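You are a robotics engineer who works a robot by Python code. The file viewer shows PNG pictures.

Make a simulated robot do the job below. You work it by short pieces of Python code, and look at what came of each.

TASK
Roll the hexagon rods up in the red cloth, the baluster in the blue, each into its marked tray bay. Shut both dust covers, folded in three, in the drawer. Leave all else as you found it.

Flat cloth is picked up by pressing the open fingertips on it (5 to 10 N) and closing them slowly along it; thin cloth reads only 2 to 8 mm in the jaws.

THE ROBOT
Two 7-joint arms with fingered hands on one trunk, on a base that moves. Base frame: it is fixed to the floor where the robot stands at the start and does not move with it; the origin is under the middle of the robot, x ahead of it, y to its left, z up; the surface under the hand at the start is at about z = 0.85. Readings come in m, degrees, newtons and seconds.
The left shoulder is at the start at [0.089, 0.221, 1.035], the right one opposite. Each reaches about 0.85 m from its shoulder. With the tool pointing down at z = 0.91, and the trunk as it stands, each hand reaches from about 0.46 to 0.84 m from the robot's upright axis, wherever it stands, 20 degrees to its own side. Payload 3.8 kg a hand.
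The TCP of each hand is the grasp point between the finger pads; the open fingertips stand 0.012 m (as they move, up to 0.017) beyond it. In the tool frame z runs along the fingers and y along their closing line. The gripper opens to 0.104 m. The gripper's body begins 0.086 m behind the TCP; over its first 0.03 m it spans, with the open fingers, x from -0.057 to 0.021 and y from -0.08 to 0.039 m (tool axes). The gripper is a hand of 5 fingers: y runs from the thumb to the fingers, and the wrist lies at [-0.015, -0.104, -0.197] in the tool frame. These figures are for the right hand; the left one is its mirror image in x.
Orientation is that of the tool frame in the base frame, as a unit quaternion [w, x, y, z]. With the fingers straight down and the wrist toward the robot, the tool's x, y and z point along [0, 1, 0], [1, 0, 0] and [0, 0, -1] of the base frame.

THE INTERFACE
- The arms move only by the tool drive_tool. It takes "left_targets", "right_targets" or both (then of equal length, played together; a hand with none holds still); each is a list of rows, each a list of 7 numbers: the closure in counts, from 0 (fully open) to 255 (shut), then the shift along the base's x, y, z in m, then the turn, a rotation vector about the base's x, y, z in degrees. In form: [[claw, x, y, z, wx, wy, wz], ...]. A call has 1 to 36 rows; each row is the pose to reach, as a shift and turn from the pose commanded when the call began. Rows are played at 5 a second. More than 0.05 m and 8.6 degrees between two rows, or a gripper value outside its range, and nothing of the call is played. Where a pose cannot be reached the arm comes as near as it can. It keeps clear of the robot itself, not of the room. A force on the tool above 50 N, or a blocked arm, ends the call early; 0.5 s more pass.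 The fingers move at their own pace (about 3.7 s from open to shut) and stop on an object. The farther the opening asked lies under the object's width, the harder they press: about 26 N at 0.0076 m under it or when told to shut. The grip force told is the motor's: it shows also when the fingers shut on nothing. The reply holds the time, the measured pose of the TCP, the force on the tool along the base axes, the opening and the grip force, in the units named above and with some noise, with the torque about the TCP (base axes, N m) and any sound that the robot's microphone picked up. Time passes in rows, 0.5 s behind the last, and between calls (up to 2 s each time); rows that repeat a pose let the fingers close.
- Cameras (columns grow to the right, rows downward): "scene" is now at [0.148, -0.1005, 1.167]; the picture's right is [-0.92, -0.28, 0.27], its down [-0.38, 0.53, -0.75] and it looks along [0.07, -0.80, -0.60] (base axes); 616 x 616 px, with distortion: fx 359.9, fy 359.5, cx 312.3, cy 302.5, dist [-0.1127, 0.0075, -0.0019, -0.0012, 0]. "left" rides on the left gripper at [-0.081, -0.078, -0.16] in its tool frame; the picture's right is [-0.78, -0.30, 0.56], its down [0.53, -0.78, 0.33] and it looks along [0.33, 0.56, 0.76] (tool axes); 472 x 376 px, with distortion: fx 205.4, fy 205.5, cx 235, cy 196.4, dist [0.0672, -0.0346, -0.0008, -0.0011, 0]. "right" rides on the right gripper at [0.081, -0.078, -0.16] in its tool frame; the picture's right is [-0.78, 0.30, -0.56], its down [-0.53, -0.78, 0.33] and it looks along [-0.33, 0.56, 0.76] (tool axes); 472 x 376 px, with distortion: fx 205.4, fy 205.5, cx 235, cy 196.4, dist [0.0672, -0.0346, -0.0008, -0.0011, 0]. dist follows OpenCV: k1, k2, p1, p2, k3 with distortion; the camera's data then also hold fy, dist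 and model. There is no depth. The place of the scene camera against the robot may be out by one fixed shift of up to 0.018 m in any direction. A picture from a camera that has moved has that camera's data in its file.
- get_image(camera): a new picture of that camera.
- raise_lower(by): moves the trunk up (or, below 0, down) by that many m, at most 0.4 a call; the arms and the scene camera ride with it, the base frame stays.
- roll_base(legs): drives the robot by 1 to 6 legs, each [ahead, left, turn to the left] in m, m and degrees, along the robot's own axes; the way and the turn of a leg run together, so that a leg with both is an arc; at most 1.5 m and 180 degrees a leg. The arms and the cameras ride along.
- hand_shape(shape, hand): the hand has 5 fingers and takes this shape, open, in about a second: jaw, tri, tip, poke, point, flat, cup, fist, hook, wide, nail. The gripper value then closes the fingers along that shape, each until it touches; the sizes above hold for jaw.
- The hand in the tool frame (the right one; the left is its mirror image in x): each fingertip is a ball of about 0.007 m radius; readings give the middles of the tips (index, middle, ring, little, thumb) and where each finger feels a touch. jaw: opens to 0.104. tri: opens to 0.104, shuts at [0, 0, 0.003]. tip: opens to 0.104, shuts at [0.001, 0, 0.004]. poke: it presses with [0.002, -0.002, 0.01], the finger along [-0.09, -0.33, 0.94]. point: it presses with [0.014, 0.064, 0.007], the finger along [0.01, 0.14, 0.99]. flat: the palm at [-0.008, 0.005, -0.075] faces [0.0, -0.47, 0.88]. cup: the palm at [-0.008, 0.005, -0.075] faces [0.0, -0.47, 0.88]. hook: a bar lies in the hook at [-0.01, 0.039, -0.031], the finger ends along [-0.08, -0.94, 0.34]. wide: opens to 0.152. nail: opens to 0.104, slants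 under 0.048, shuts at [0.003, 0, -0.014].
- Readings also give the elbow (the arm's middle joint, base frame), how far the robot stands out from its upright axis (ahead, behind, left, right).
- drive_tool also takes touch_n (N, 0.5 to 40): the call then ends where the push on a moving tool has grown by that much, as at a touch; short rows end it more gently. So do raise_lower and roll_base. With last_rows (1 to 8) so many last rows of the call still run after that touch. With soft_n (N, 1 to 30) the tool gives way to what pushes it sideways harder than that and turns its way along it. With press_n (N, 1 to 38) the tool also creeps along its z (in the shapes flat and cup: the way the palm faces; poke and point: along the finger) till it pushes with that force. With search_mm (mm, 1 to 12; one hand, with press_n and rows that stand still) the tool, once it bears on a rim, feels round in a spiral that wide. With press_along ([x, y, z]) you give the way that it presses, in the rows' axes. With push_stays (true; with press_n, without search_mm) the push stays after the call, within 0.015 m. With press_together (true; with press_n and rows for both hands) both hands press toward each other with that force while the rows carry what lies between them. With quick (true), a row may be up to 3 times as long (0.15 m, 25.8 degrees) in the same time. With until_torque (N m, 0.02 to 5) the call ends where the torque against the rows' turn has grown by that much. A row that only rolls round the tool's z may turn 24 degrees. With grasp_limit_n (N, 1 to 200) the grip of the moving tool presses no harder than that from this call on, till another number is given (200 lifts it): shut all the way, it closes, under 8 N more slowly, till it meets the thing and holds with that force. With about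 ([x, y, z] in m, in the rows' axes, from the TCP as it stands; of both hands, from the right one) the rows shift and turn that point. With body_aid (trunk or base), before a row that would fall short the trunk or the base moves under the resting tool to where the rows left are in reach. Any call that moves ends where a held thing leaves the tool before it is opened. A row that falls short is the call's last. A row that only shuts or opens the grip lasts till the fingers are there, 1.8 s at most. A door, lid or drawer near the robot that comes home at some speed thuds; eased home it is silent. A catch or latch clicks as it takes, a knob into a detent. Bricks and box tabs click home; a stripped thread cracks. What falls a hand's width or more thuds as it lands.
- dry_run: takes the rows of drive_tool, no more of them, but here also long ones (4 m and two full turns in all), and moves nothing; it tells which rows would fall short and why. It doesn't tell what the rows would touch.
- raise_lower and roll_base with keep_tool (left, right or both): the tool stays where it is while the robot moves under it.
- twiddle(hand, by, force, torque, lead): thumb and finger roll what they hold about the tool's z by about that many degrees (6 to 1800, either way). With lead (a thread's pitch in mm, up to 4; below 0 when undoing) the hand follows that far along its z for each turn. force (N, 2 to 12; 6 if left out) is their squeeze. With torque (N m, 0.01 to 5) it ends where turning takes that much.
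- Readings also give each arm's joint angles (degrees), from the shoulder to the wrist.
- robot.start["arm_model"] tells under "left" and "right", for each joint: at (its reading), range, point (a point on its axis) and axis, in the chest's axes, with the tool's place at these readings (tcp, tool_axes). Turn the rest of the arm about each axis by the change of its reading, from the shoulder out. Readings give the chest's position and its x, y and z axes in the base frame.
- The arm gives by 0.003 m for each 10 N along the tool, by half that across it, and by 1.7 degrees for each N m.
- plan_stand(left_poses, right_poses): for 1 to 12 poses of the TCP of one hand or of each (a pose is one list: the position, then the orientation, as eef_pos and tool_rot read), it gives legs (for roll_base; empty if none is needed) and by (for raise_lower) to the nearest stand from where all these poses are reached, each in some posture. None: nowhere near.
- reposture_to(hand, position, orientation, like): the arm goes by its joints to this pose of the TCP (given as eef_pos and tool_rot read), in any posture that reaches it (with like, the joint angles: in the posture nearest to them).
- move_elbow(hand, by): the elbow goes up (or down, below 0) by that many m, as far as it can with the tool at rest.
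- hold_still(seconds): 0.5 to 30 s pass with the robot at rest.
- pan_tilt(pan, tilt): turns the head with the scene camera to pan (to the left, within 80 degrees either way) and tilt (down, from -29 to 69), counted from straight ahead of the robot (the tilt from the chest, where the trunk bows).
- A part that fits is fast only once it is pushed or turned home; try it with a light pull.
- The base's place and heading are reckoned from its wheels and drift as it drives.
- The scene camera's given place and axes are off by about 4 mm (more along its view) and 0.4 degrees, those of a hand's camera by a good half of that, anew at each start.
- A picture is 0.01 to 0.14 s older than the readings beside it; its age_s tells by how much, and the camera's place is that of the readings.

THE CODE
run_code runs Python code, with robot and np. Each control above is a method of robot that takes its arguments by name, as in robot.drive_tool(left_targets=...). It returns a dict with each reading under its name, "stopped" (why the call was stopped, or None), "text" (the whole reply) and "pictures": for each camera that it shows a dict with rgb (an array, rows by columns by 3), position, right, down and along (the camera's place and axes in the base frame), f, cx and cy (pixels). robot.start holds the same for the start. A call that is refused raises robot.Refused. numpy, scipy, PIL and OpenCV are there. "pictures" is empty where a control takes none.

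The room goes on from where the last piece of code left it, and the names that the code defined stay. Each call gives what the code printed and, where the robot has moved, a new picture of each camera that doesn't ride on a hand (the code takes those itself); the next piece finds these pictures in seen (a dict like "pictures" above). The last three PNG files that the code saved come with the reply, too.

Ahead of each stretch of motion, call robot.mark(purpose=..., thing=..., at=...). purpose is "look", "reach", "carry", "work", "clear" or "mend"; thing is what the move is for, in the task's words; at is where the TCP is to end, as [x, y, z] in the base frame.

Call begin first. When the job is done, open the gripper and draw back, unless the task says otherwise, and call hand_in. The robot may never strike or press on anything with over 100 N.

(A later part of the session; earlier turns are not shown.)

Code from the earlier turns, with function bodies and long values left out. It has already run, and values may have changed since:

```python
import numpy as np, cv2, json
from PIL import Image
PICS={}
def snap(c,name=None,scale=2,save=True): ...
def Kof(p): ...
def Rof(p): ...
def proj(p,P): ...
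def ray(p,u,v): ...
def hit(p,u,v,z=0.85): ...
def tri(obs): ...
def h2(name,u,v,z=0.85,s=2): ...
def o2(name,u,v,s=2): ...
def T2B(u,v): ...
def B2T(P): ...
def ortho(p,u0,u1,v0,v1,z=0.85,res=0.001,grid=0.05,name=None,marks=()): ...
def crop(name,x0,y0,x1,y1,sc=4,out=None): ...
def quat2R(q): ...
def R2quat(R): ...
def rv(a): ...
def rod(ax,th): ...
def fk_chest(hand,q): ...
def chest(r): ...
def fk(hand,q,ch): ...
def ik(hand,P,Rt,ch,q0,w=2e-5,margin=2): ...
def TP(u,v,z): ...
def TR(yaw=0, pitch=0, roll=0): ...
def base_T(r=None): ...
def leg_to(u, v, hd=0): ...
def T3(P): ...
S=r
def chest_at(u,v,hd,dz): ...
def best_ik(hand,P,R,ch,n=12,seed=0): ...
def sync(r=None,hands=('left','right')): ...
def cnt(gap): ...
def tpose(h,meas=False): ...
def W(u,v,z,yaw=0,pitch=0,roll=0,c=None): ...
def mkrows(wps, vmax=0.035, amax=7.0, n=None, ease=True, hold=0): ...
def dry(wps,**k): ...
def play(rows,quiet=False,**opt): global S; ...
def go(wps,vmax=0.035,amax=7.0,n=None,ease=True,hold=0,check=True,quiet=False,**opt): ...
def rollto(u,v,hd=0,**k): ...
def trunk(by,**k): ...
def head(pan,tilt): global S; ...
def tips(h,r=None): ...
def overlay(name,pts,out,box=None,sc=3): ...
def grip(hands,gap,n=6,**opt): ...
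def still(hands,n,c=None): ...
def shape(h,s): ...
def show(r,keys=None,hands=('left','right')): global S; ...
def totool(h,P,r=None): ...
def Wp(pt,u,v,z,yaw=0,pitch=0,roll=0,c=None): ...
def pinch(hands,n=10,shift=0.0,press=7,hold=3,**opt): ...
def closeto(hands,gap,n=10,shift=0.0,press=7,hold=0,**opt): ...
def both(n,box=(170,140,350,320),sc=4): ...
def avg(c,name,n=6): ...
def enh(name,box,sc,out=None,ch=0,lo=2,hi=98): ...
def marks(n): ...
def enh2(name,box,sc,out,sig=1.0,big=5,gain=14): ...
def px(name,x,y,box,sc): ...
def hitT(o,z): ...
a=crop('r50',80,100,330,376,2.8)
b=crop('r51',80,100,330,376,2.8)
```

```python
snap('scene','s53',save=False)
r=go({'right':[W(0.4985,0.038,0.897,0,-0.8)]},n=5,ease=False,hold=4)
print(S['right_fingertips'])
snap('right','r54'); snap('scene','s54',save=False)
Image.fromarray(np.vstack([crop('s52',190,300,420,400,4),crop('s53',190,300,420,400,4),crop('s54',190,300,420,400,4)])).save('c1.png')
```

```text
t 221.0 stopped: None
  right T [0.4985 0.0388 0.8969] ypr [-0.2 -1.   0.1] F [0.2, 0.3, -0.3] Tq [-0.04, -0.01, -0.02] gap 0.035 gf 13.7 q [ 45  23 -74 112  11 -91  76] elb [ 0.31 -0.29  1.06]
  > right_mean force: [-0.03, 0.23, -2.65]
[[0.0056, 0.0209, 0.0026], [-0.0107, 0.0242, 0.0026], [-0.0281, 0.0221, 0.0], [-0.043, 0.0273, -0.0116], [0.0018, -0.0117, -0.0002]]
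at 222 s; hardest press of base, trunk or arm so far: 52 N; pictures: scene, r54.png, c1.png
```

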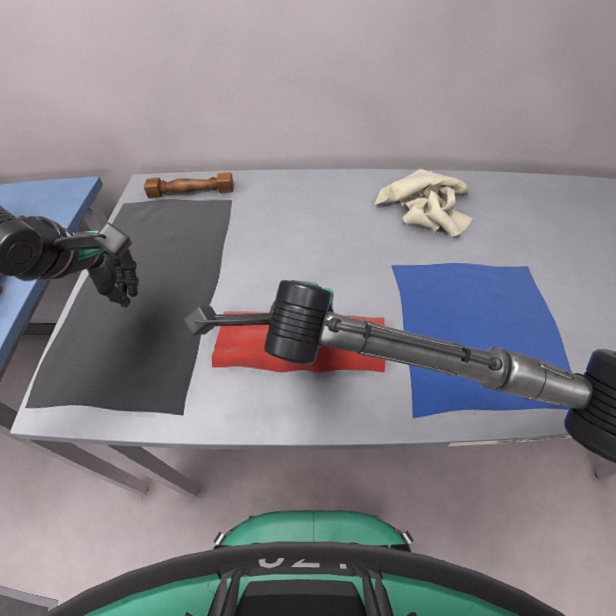

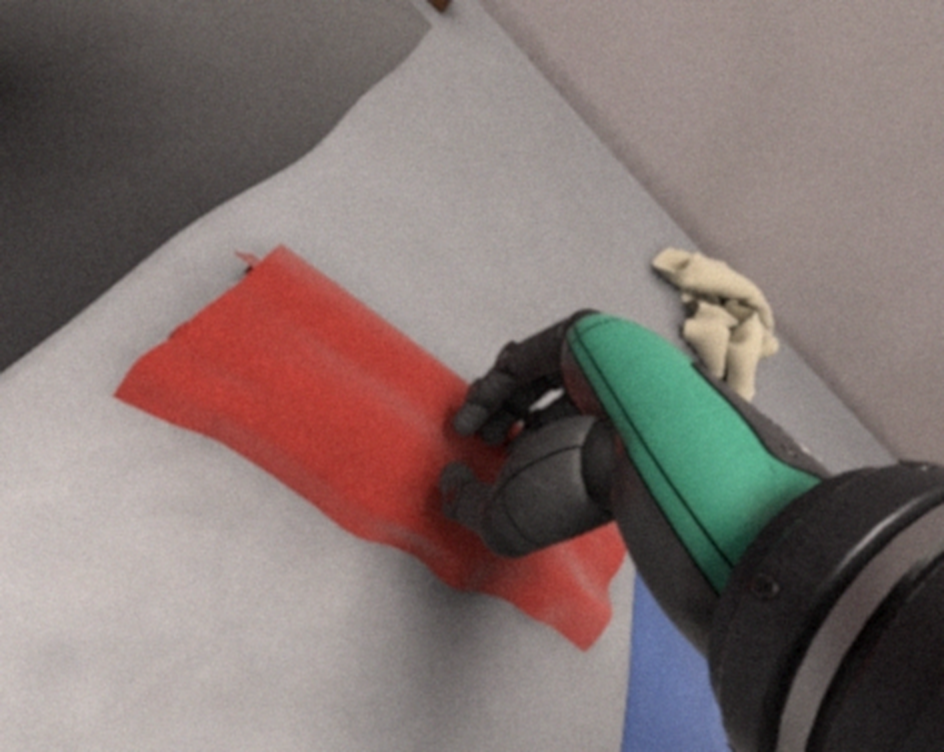

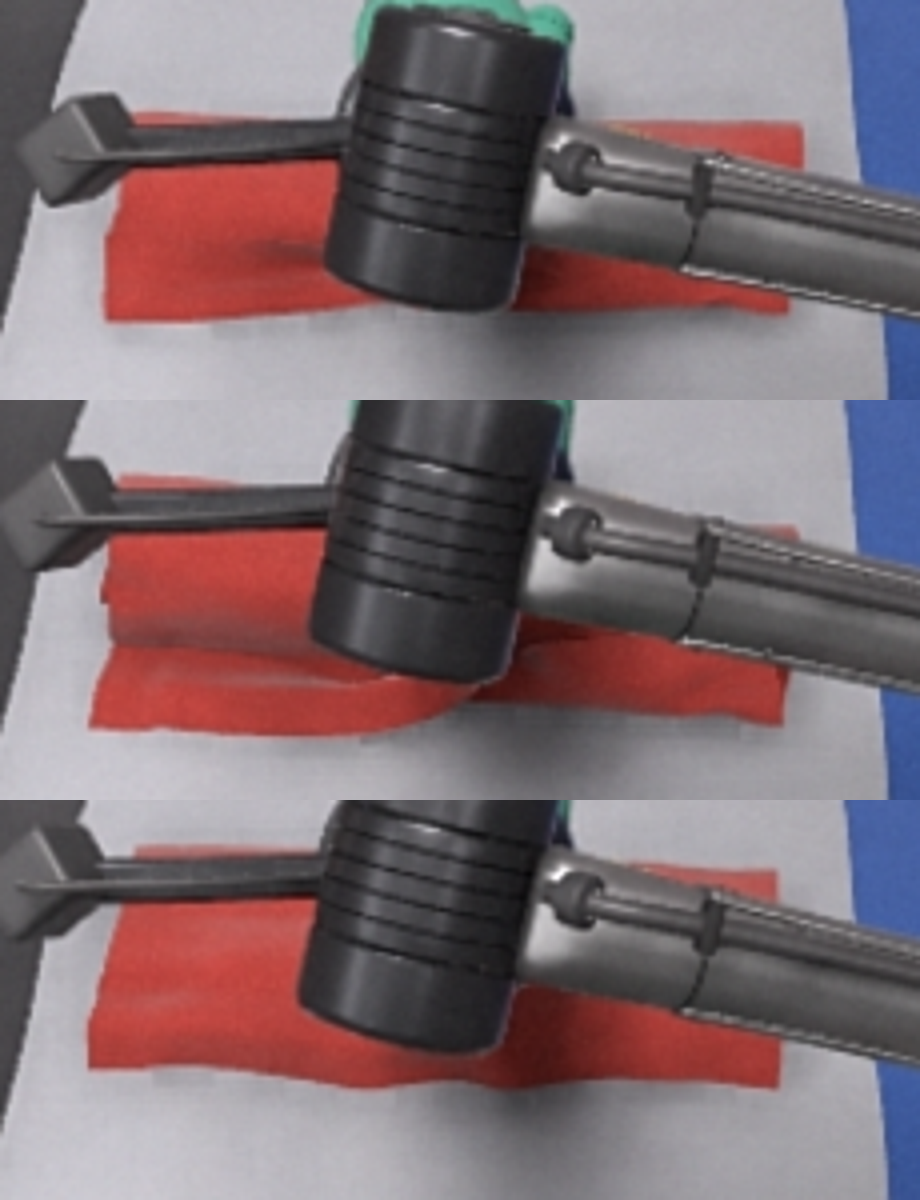

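```python
sync()
robot.mark(purpose='mend',thing='red roll',at=TP(0.52,-0.085,0.864).tolist())
wp={'left':[W(0.52,0.22,0.945,-1,1,c=cnt(0.04)),W(0.525,0.158,0.915,-2,-1,c=cnt(0.07))],
    'right':[W(0.51,0.0,0.92,0,-1,c=cnt(0.04)),W(0.522,-0.085,0.915,2,-1,c=cnt(0.07))]}
go(wp,vmax=0.016,grasp_limit_n=200)
avg('scene','s55',4); avg('left','l55',4); avg('right','r55',4)
ortho(PICS['s55'],0.38,0.65,-0.2,0.3,z=0.862,res=0.0004,name='o1')
a=crop('l55',150,40,450,340,2.4); b=crop('r55',22,40,322,340,2.4); Image.fromarray(np.hstack([a,b])).save('c2.png')
a=enh('l55',(150,40,450,340),2.4,ch=1); b=enh('r55',(22,40,322,340),2.4,ch=1); Image.fromarray(np.hstack([a,b])).save('c3.png')
```

```text
t 225.1 stopped: None
  left T [0.5253 0.1579 0.9148] ypr [-2.  -0.9  0.2] F [-0.8, 0.2, -0.1] Tq [-0.02, -0.11, 0.0] gap 0.0675 gf 0.0 q [ 14  34 -31 124  12 -82  40] elb [0.18 0.39 1.02]
  right T [ 0.5212 -0.0856  0.9138] ypr [ 2.1 -0.9 -0.4] F [0.1, 0.4, -0.3] Tq [-0.06, 0.0, -0.04] gap 0.0678 gf 0.1 q [ 45  46 -67 122  21 -79  68] elb [ 0.27 -0.4   1.1 ]
at 225 s; hardest press of base, trunk or arm so far: 52 N; pictures: scene, o1.png, c2.png, c3.png
```

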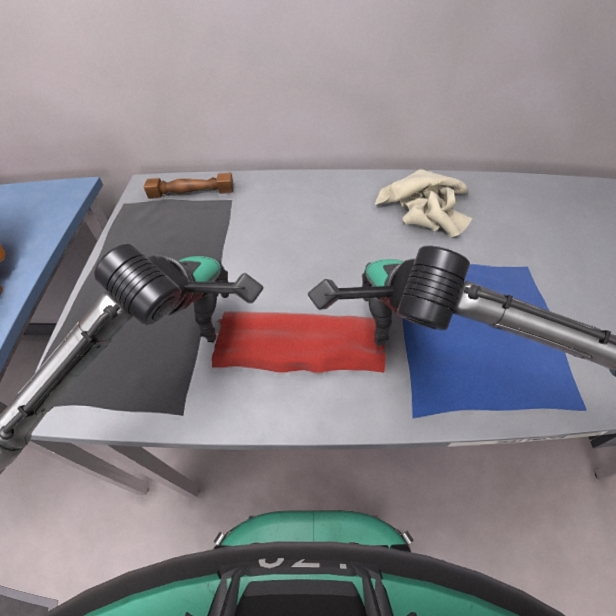

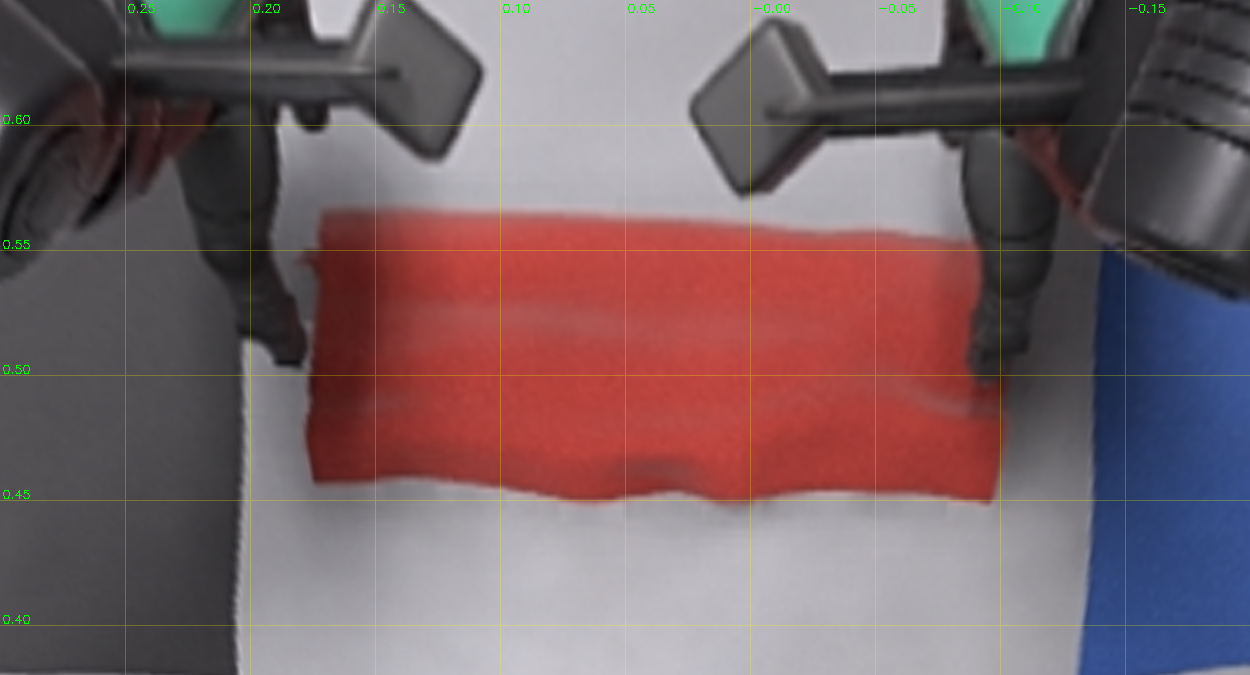

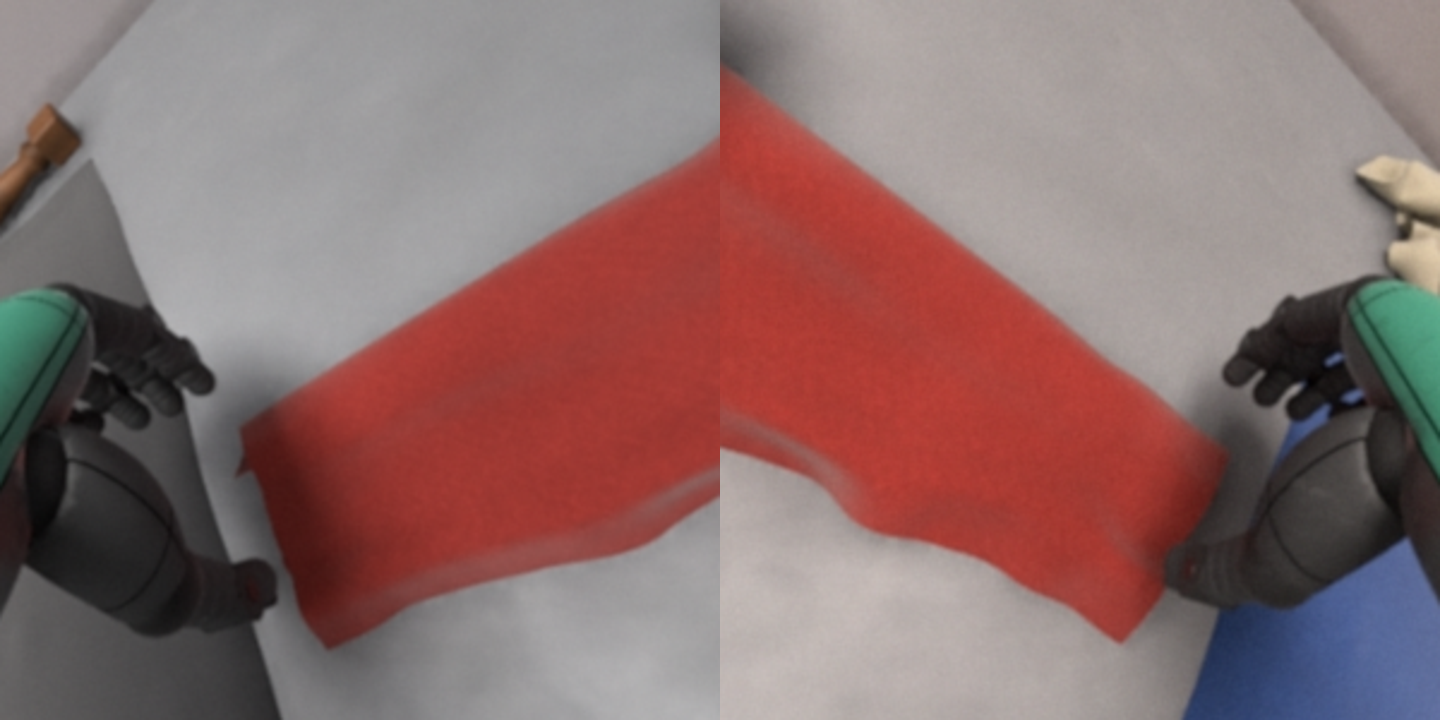

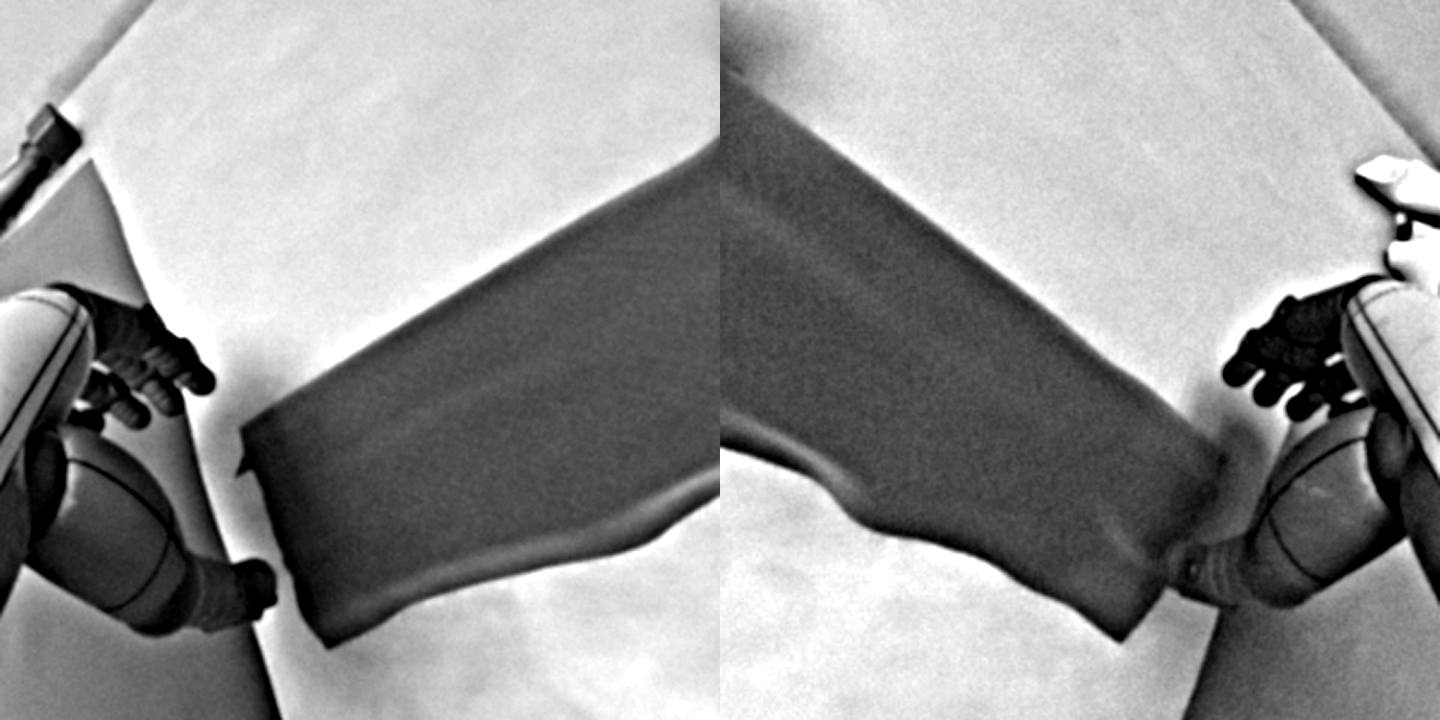

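```python
c=cnt(0.076)
go({'left':[W(0.526,0.151,0.89,-4,-0.8,c=c),W(0.527,0.149,0.869,-4,-0.8)],'right':[W(0.523,-0.081,0.89,1,-0.8,c=c),W(0.523,-0.080,0.869,1,-0.8)]},vmax=0.014,quiet=True)
r=play(still(['left','right'],4),press_n=5)
both('56',(150,110,350,340),3.4)
```

```text
t 228.1 stopped: None
  left T [0.5277 0.1488 0.864 ] ypr [-3.8 -0.7  0.2] F [0.1, -0.4, 5.9] Tq [0.04, 0.16, 0.02] gap 0.0745 gf 0.1 q [ 11  33 -34 117   9 -74  40] elb [0.17 0.38 1.01]
  right T [ 0.523  -0.0808  0.8649] ypr [ 1.4 -0.5  0. ] F [0.1, 0.4, 4.1] Tq [-0.06, 0.16, -0.04] gap 0.0784 gf 0.1 q [ 41  44 -69 116  16 -74  70] elb [ 0.26 -0.39  1.08]
  > left_mean force: [-0.24, 0.02, 2.62]
  > right_mean force: [-0.03, 0.39, 2.63]
at 228 s; hardest press of base, trunk or arm so far: 52 N; pictures: scene, h56.png
```

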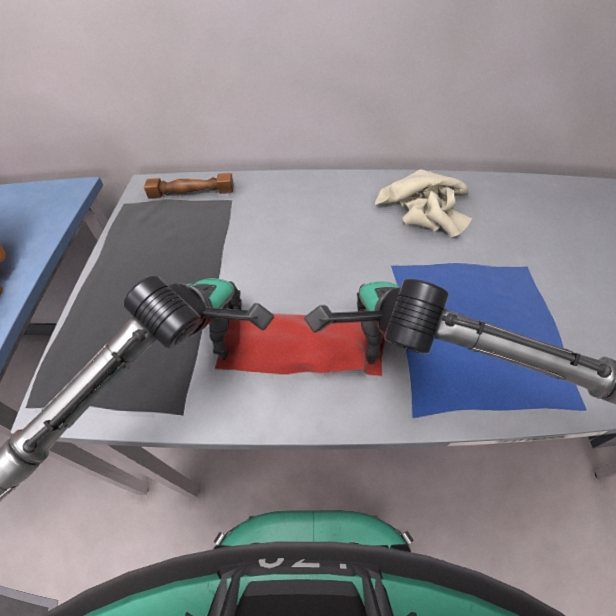

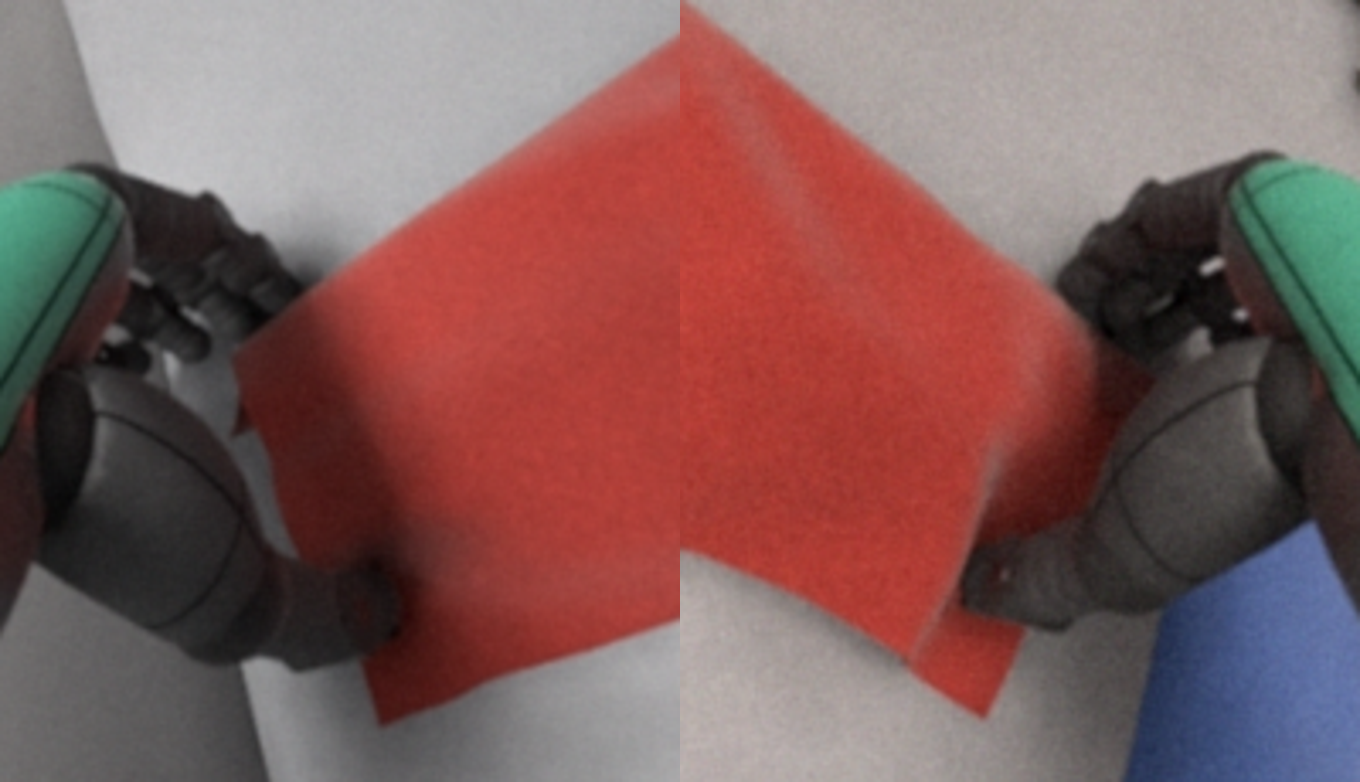

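```python
zl,zr=tpose('left')[0][2],tpose('right')[0][2]
c=cnt(0.02)
go({'left':[W(0.529,0.149,zl,-4,-2,c=c)],'right':[W(0.525,-0.080,zr,1,-2,c=c)]},n=14,ease=False,press_n=5)
both('57',(150,60,400,340),2.8)
snap('scene','s57',save=False); crop('s57',180,260,440,420,4,'c1')
```

```text
t 231.4 stopped: None
  left T [0.5299 0.1492 0.8626] ypr [-4.2 -2.8 -0.1] F [0.8, -0.2, 6.1] Tq [-0.05, -0.14, 0.02] gap 0.0179 gf 4.1 q [ 10  33 -34 117   8 -71  40] elb [0.17 0.38 1.01]
  right T [ 0.5241 -0.0801  0.8626] ypr [ 0.8 -2.1 -0.1] F [-0.4, 0.3, 1.4] Tq [-0.06, -0.04, -0.03] gap 0.0174 gf 8.2 q [ 40  43 -70 116  13 -74  71] elb [ 0.26 -0.39  1.08]
at 232 s; hardest press of base, trunk or arm so far: 52 N; pictures: scene, h57.png, c1.png
```

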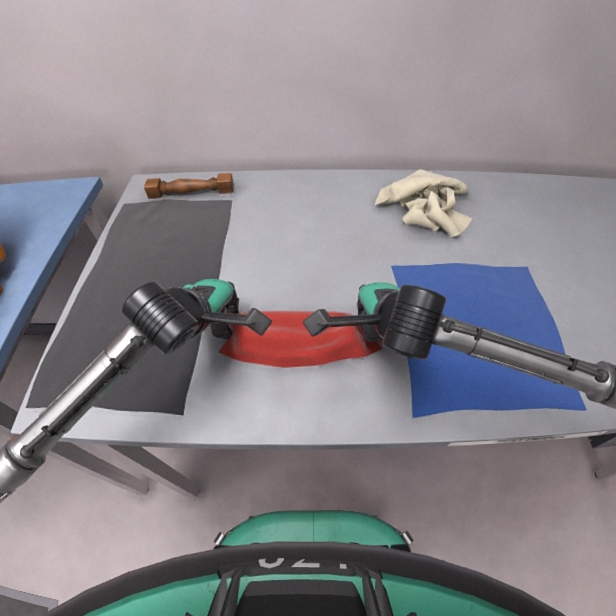

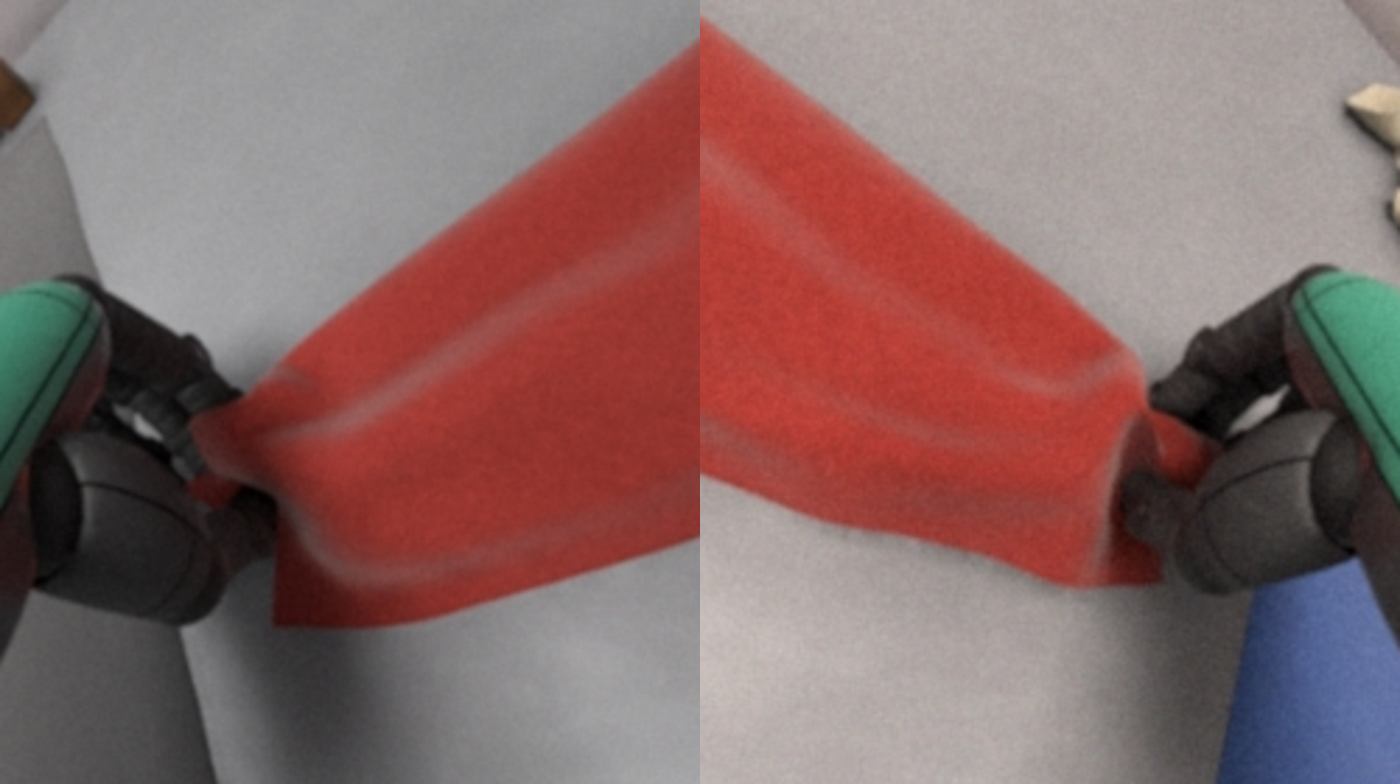

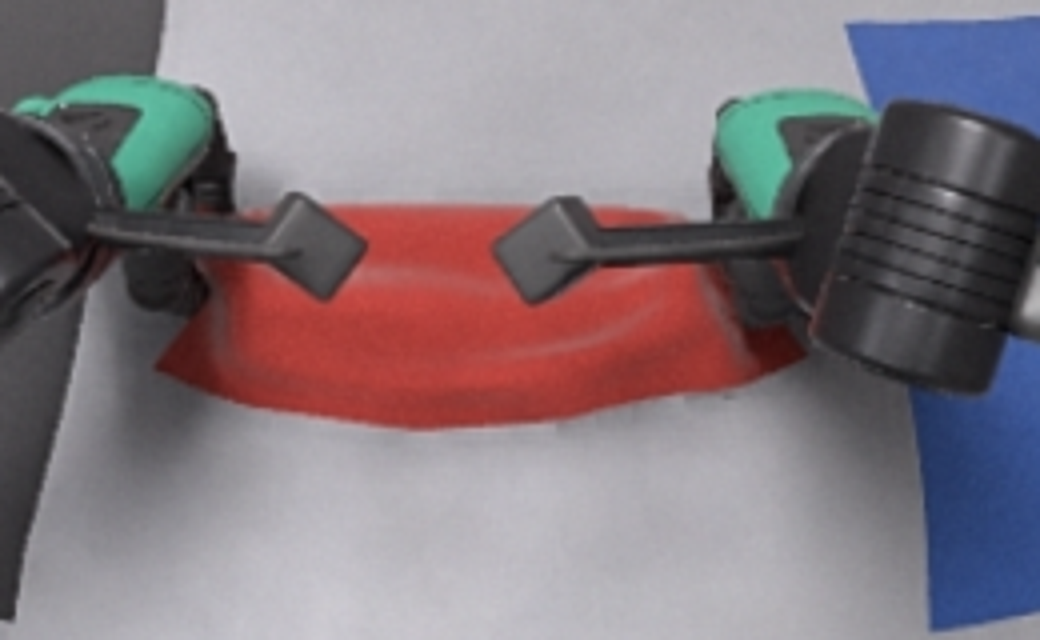

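```python
closeto(['left','right'],0.0,4,0.0,4,hold=2,grasp_limit_n=18)
print(S['left_fingertips'],S['right_fingertips'])
robot.mark(purpose='carry',thing='red roll to the RODS bay',at=TP(0.61,-1.0,0.875).tolist())
go({'left':[W(0.530,0.147,0.892,-4,-2)],'right':[W(0.526,-0.078,0.892,1,-2)]},n=7,ease=False,hold=5)
both('58',(150,60,400,340),2.8)
snap('scene','s58',save=False); crop('s58',180,260,440,420,4,'c1')
```

```text
t 234.3 stopped: None
  left T [0.5293 0.1495 0.8636] ypr [-4.2 -2.7 -0.2] F [0.0, 1.0, 4.3] Tq [-0.09, -0.18, 0.02] gap 0.0064 gf 18.1 q [ 10  33 -34 117   8 -71  40] elb [0.17 0.38 1.01]
  right T [ 0.5243 -0.0797  0.8634] ypr [ 0.8 -2.  -0.1] F [-0.3, 0.6, 3.8] Tq [-0.08, 0.03, -0.06] gap 0.0076 gf 18.4 q [ 40  43 -70 116  13 -74  71] elb [ 0.26 -0.39  1.08]
  > left_mean force: [-0.28, 0.63, 4.66]
  > left_touch: [[-0.0114, 0.0111, 0.012], -, -, -, -]
  > right_mean force: [-0.11, 0.34, 3.69]
  > right_touch: [-, [-0.006, 0.0097, 0.012], -, -, -]
[[-0.006, 0.0111, 0.0042], [0.0109, 0.0079, 0.0023], [0.0272, 0.0072, 0.0007], [0.0418, 0.0081, -0.0124], [-0.001, -0.0023, 0.0001]] [[0.0072, 0.0096, 0.003], [-0.011, 0.0122, 0.0041], [-0.0278, 0.007, -0.0005], [-0.0433, 0.0093, -0.0124], [0.0007, -0.0051, 0.0009]]
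t 236.9 stopped: None
  left T [0.5293 0.1462 0.8899] ypr [-4.3 -1.8 -0.1] F [-0.7, -0.2, -0.5] Tq [0.01, -0.09, 0.0] gap 0.0042 gf 17.7 q [ 12  33 -33 120  10 -76  39] elb [0.18 0.38 1.01]
  right T [ 0.5262 -0.0781  0.89  ] ypr [ 0.8 -2.  -0.1] F [0.5, 0.6, -1.7] Tq [-0.09, 0.04, -0.03] gap 0.0078 gf 18.0 q [ 42  44 -68 119  16 -78  69] elb [ 0.27 -0.39  1.09]
  > left_mean force: [-0.78, -0.02, -0.42]
  > right_mean force: [0.46, 0.67, -1.76]
at 237 s; hardest press of base, trunk or arm so far: 52 N; pictures: scene, h58.png, c1.png
```

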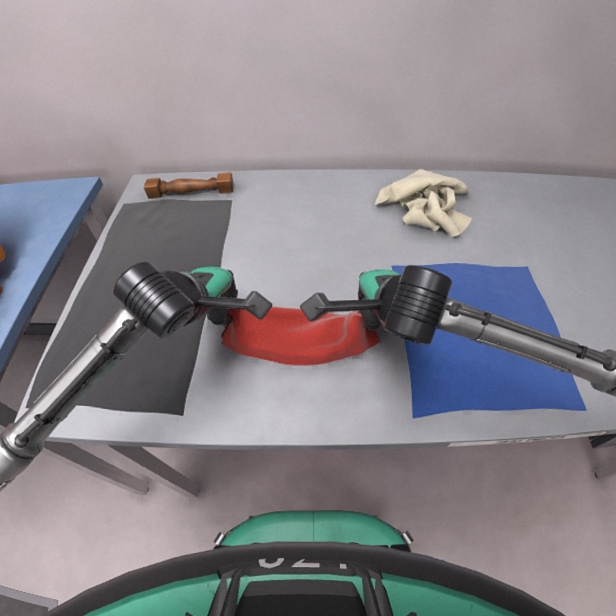

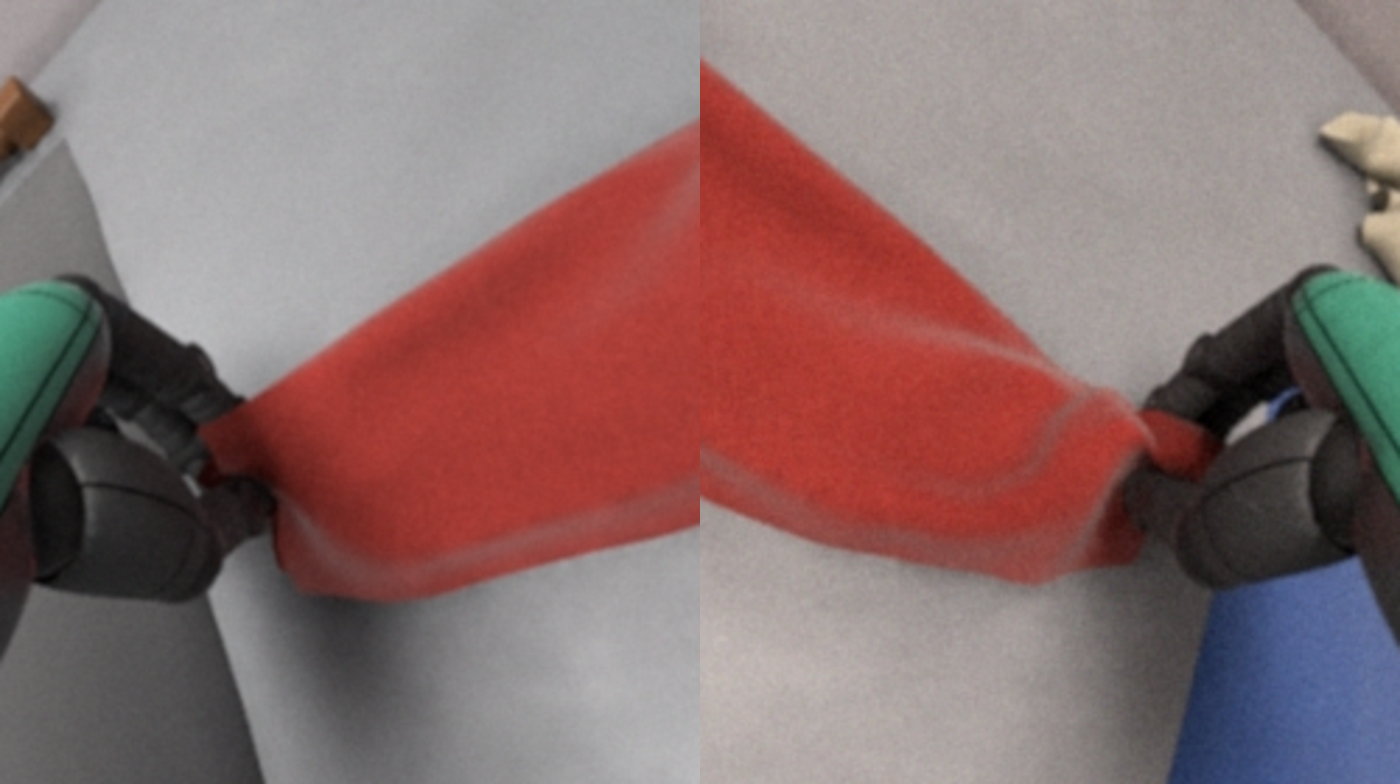

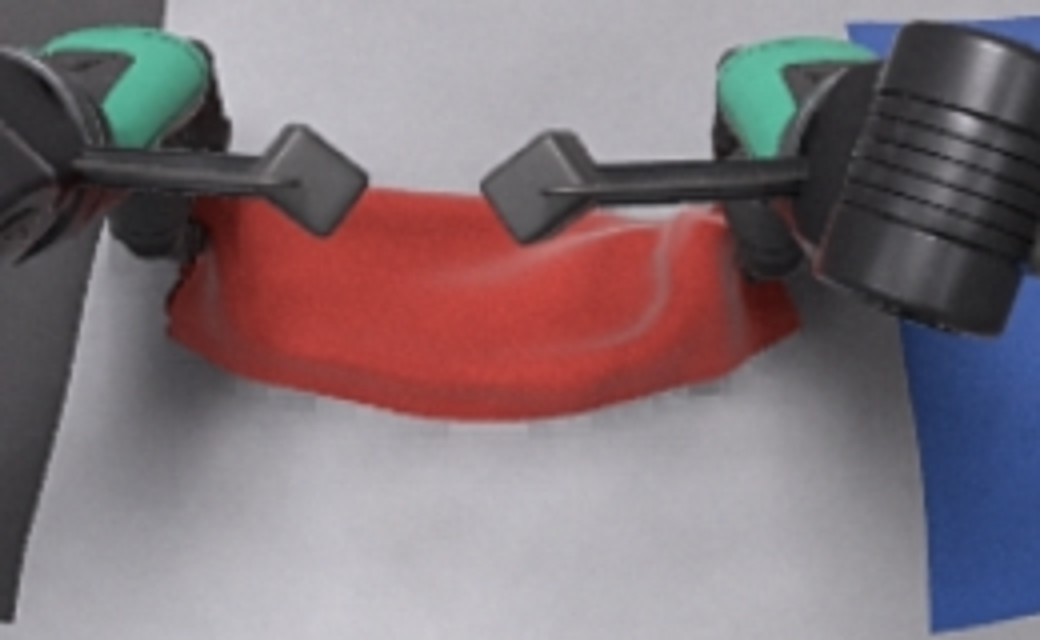

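```python
go({'left':[W(0.530,0.146,0.912,-4,-2)],'right':[W(0.526,-0.078,0.898,1,-2)]},n=6,ease=False,hold=5)
both('59',(150,60,400,340),2.8)
snap('scene','s59',save=False); crop('s59',180,260,440,420,4,'c1')
```

```text
t 239.2 stopped: None
  left T [0.5295 0.1452 0.9095] ypr [-4.3 -1.8 -0.1] F [-1.1, -0.2, -1.4] Tq [-0.01, -0.13, 0.0] gap 0.0042 gf 17.7 q [ 14  33 -32 122  12 -80  39] elb [0.19 0.38 1.01]
  right T [ 0.5263 -0.0776  0.8956] ypr [ 0.8 -2.  -0.1] F [0.1, 0.7, -1.9] Tq [-0.07, 0.0, -0.02] gap 0.0078 gf 17.9 q [ 42  44 -67 119  16 -78  69] elb [ 0.27 -0.39  1.09]
  > left_mean force: [-0.94, -0.12, -1.4]
  > right_mean force: [0.26, 0.84, -1.89]
at 239 s; hardest press of base, trunk or arm so far: 52 N; pictures: scene, h59.png, c1.png
```

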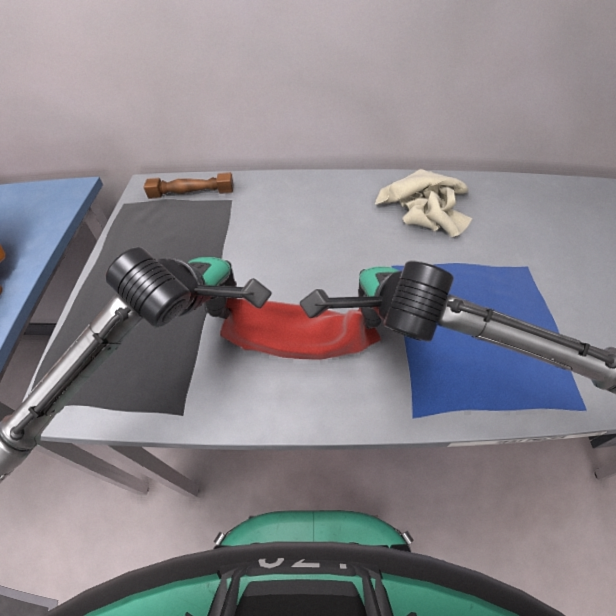

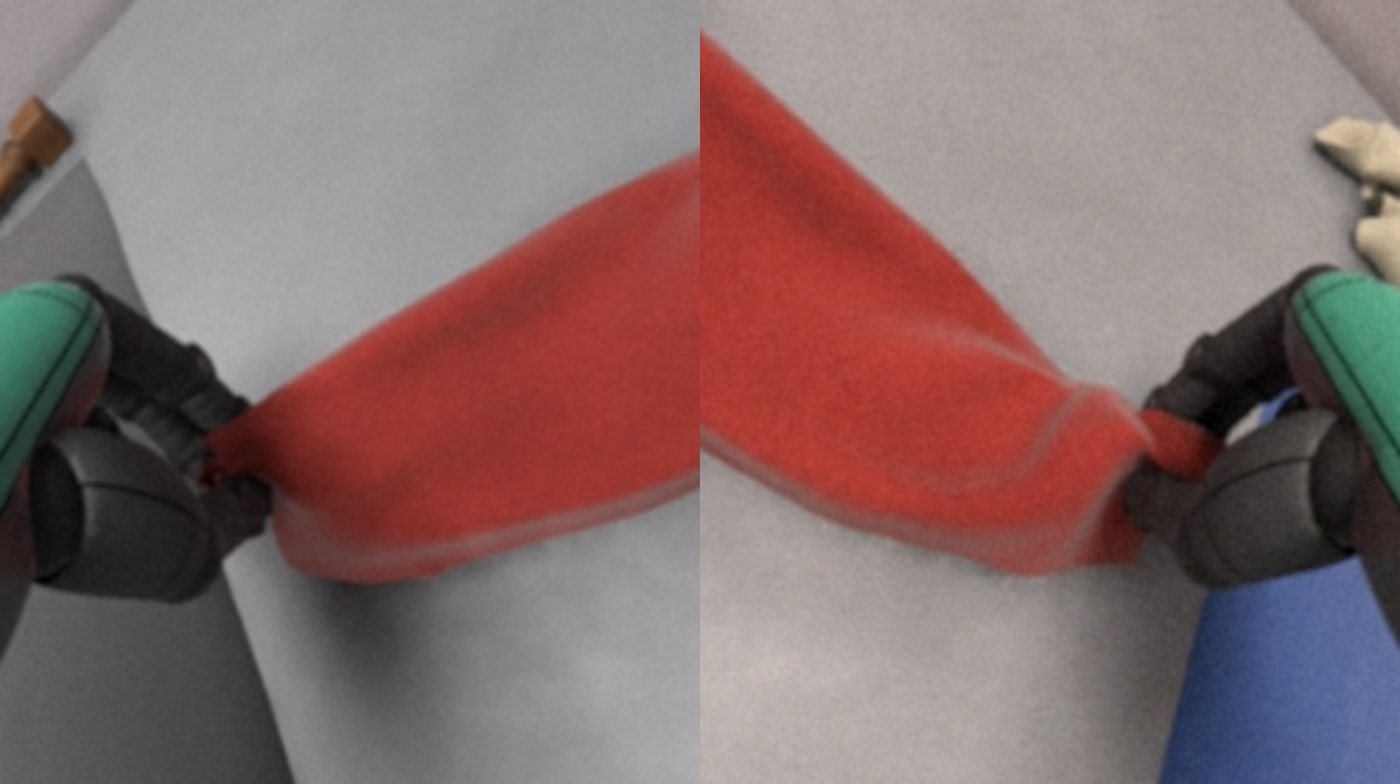

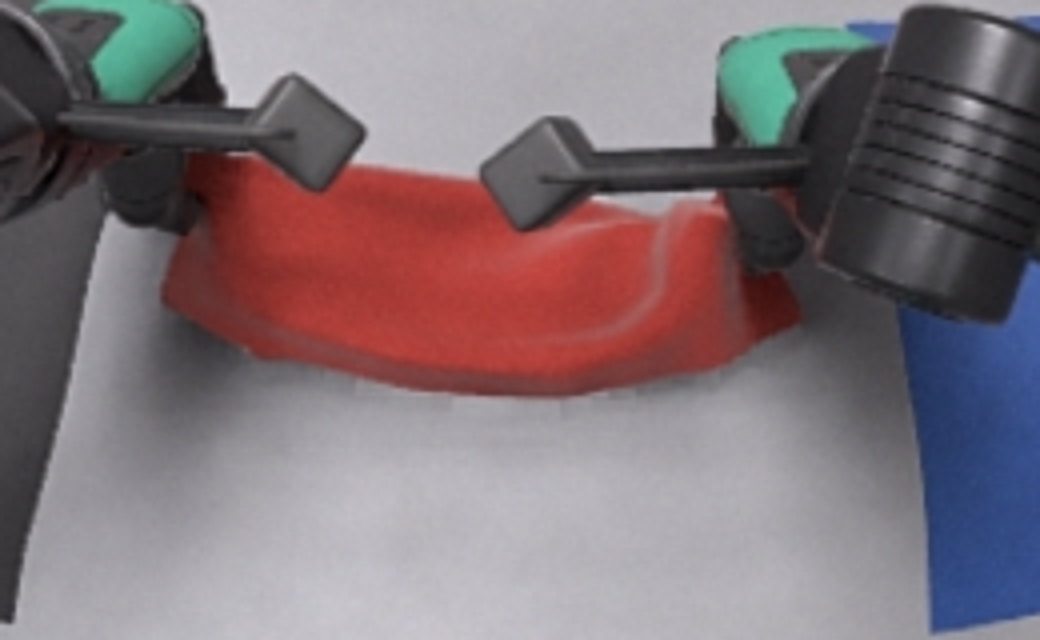

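```python
go({'left':[W(0.530,0.146,0.945,-4,-2),W(0.545,0.146,0.972,-4,-2)],'right':[W(0.526,-0.078,0.932,1,-2),W(0.541,-0.078,0.96,1,-2)]},vmax=0.012,hold=2)
both('60',(150,60,400,340),2.8)
snap('scene','s60',save=False); crop('s60',180,230,440,400,4,'c1')
print('base front',[T3(hit(PICS['s12'],314,511,z))[0]-0.0883 for z in (0.2,0.3,0.4)])
print('legs',T3(h2('s4',938,703,0)),T3(h2('s4',1135,730,0)),T3(h2('s3',1102,960,0)),'floor seen to',T3(h2('s4',1230,950,0)),T3(h2('s3',1230,1230,0)))
```

```text
t 241.1 stopped: None
  left T [0.5449 0.1459 0.9691] ypr [-4.3 -1.7  0.2] F [-0.8, -0.3, -2.0] Tq [0.0, -0.1, 0.01] gap 0.0042 gf 18.2 q [ 22  31 -30 124  17 -89  36] elb [0.22 0.37 1.02]
  right T [ 0.5413 -0.0781  0.9583] ypr [ 0.8 -2.  -0.1] F [0.2, 1.1, -1.6] Tq [-0.14, 0.02, -0.07] gap 0.0078 gf 18.0 q [ 48  43 -63 122  25 -85  66] elb [ 0.29 -0.39  1.11]
  > left_mean force: [-0.77, -0.26, -1.74]
  > right_mean force: [0.18, 0.98, -1.57]
base front [np.float64(0.23636373358111523), np.float64(0.22533077883074953), np.float64(0.21429782408038384)]
legs [ 0.404  -1.0646  0.    ] [ 0.3386 -1.478   0.    ] [ 0.3283 -1.4839  0.    ] floor seen to [-0.0991 -1.6062  0.    ] [-0.1965 -1.4645  0.    ]
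at 241 s; hardest press of base, trunk or arm so far: 52 N; pictures: scene, h60.png, c1.png
```

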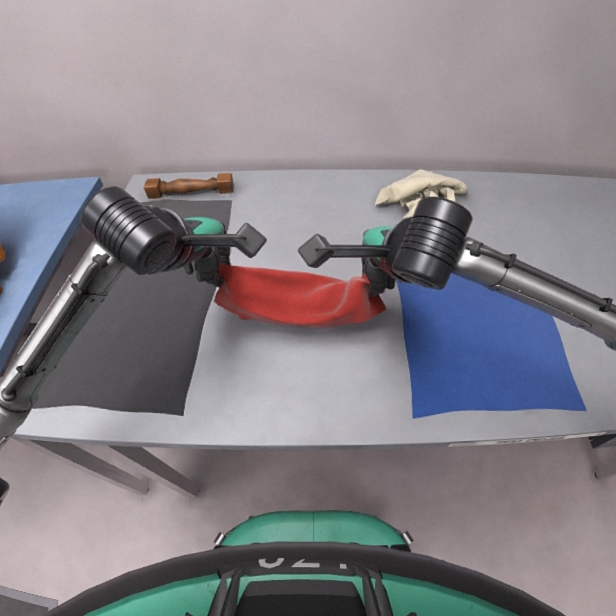

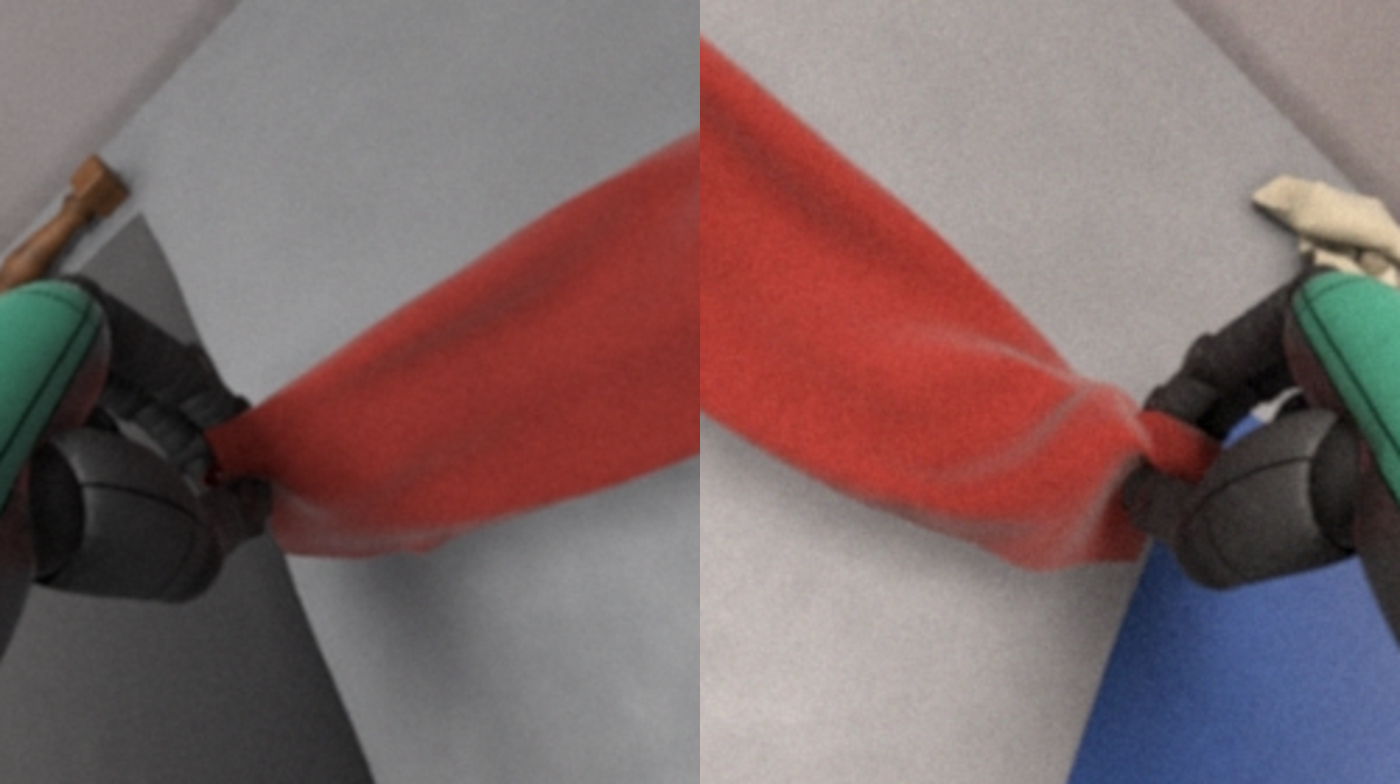

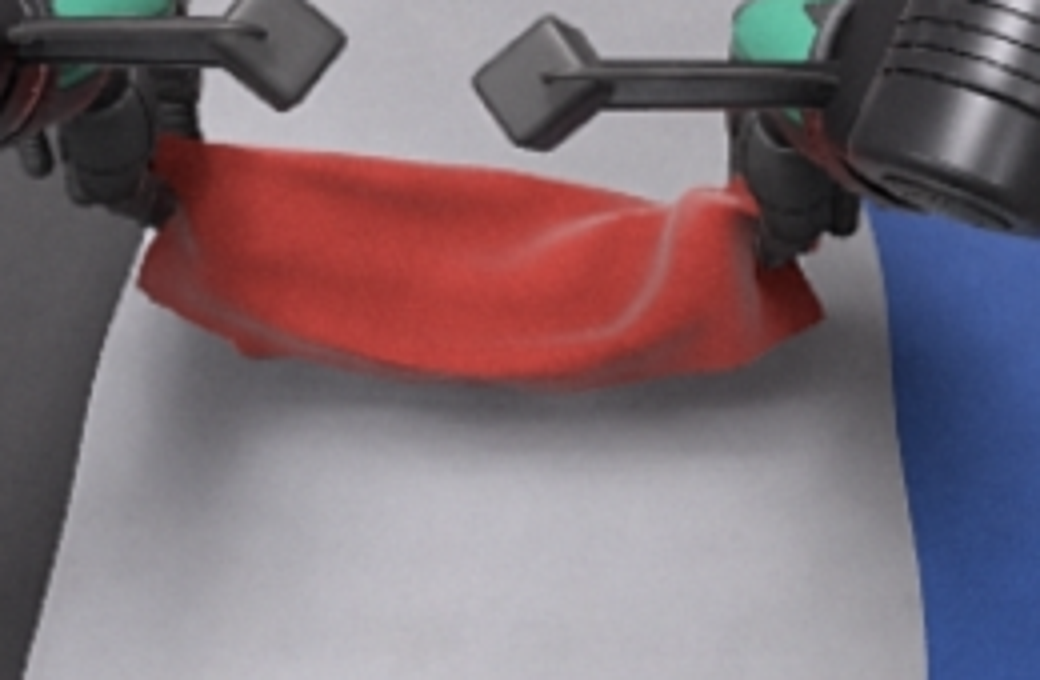

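```python
import inspect
print(base_T())
print(tpose('left'), tpose('right'))
snap('scene','c0')
```

```text
[0.0911 0.0124 0.1   ]
(array([0.545, 0.146, 0.972]), array([-4., -2., -0.])) (array([ 0.541, -0.078,  0.96 ]), array([ 1., -2., -0.]))
at 241 s; hardest press of base, trunk or arm so far: 52 N; pictures: c0.png
```

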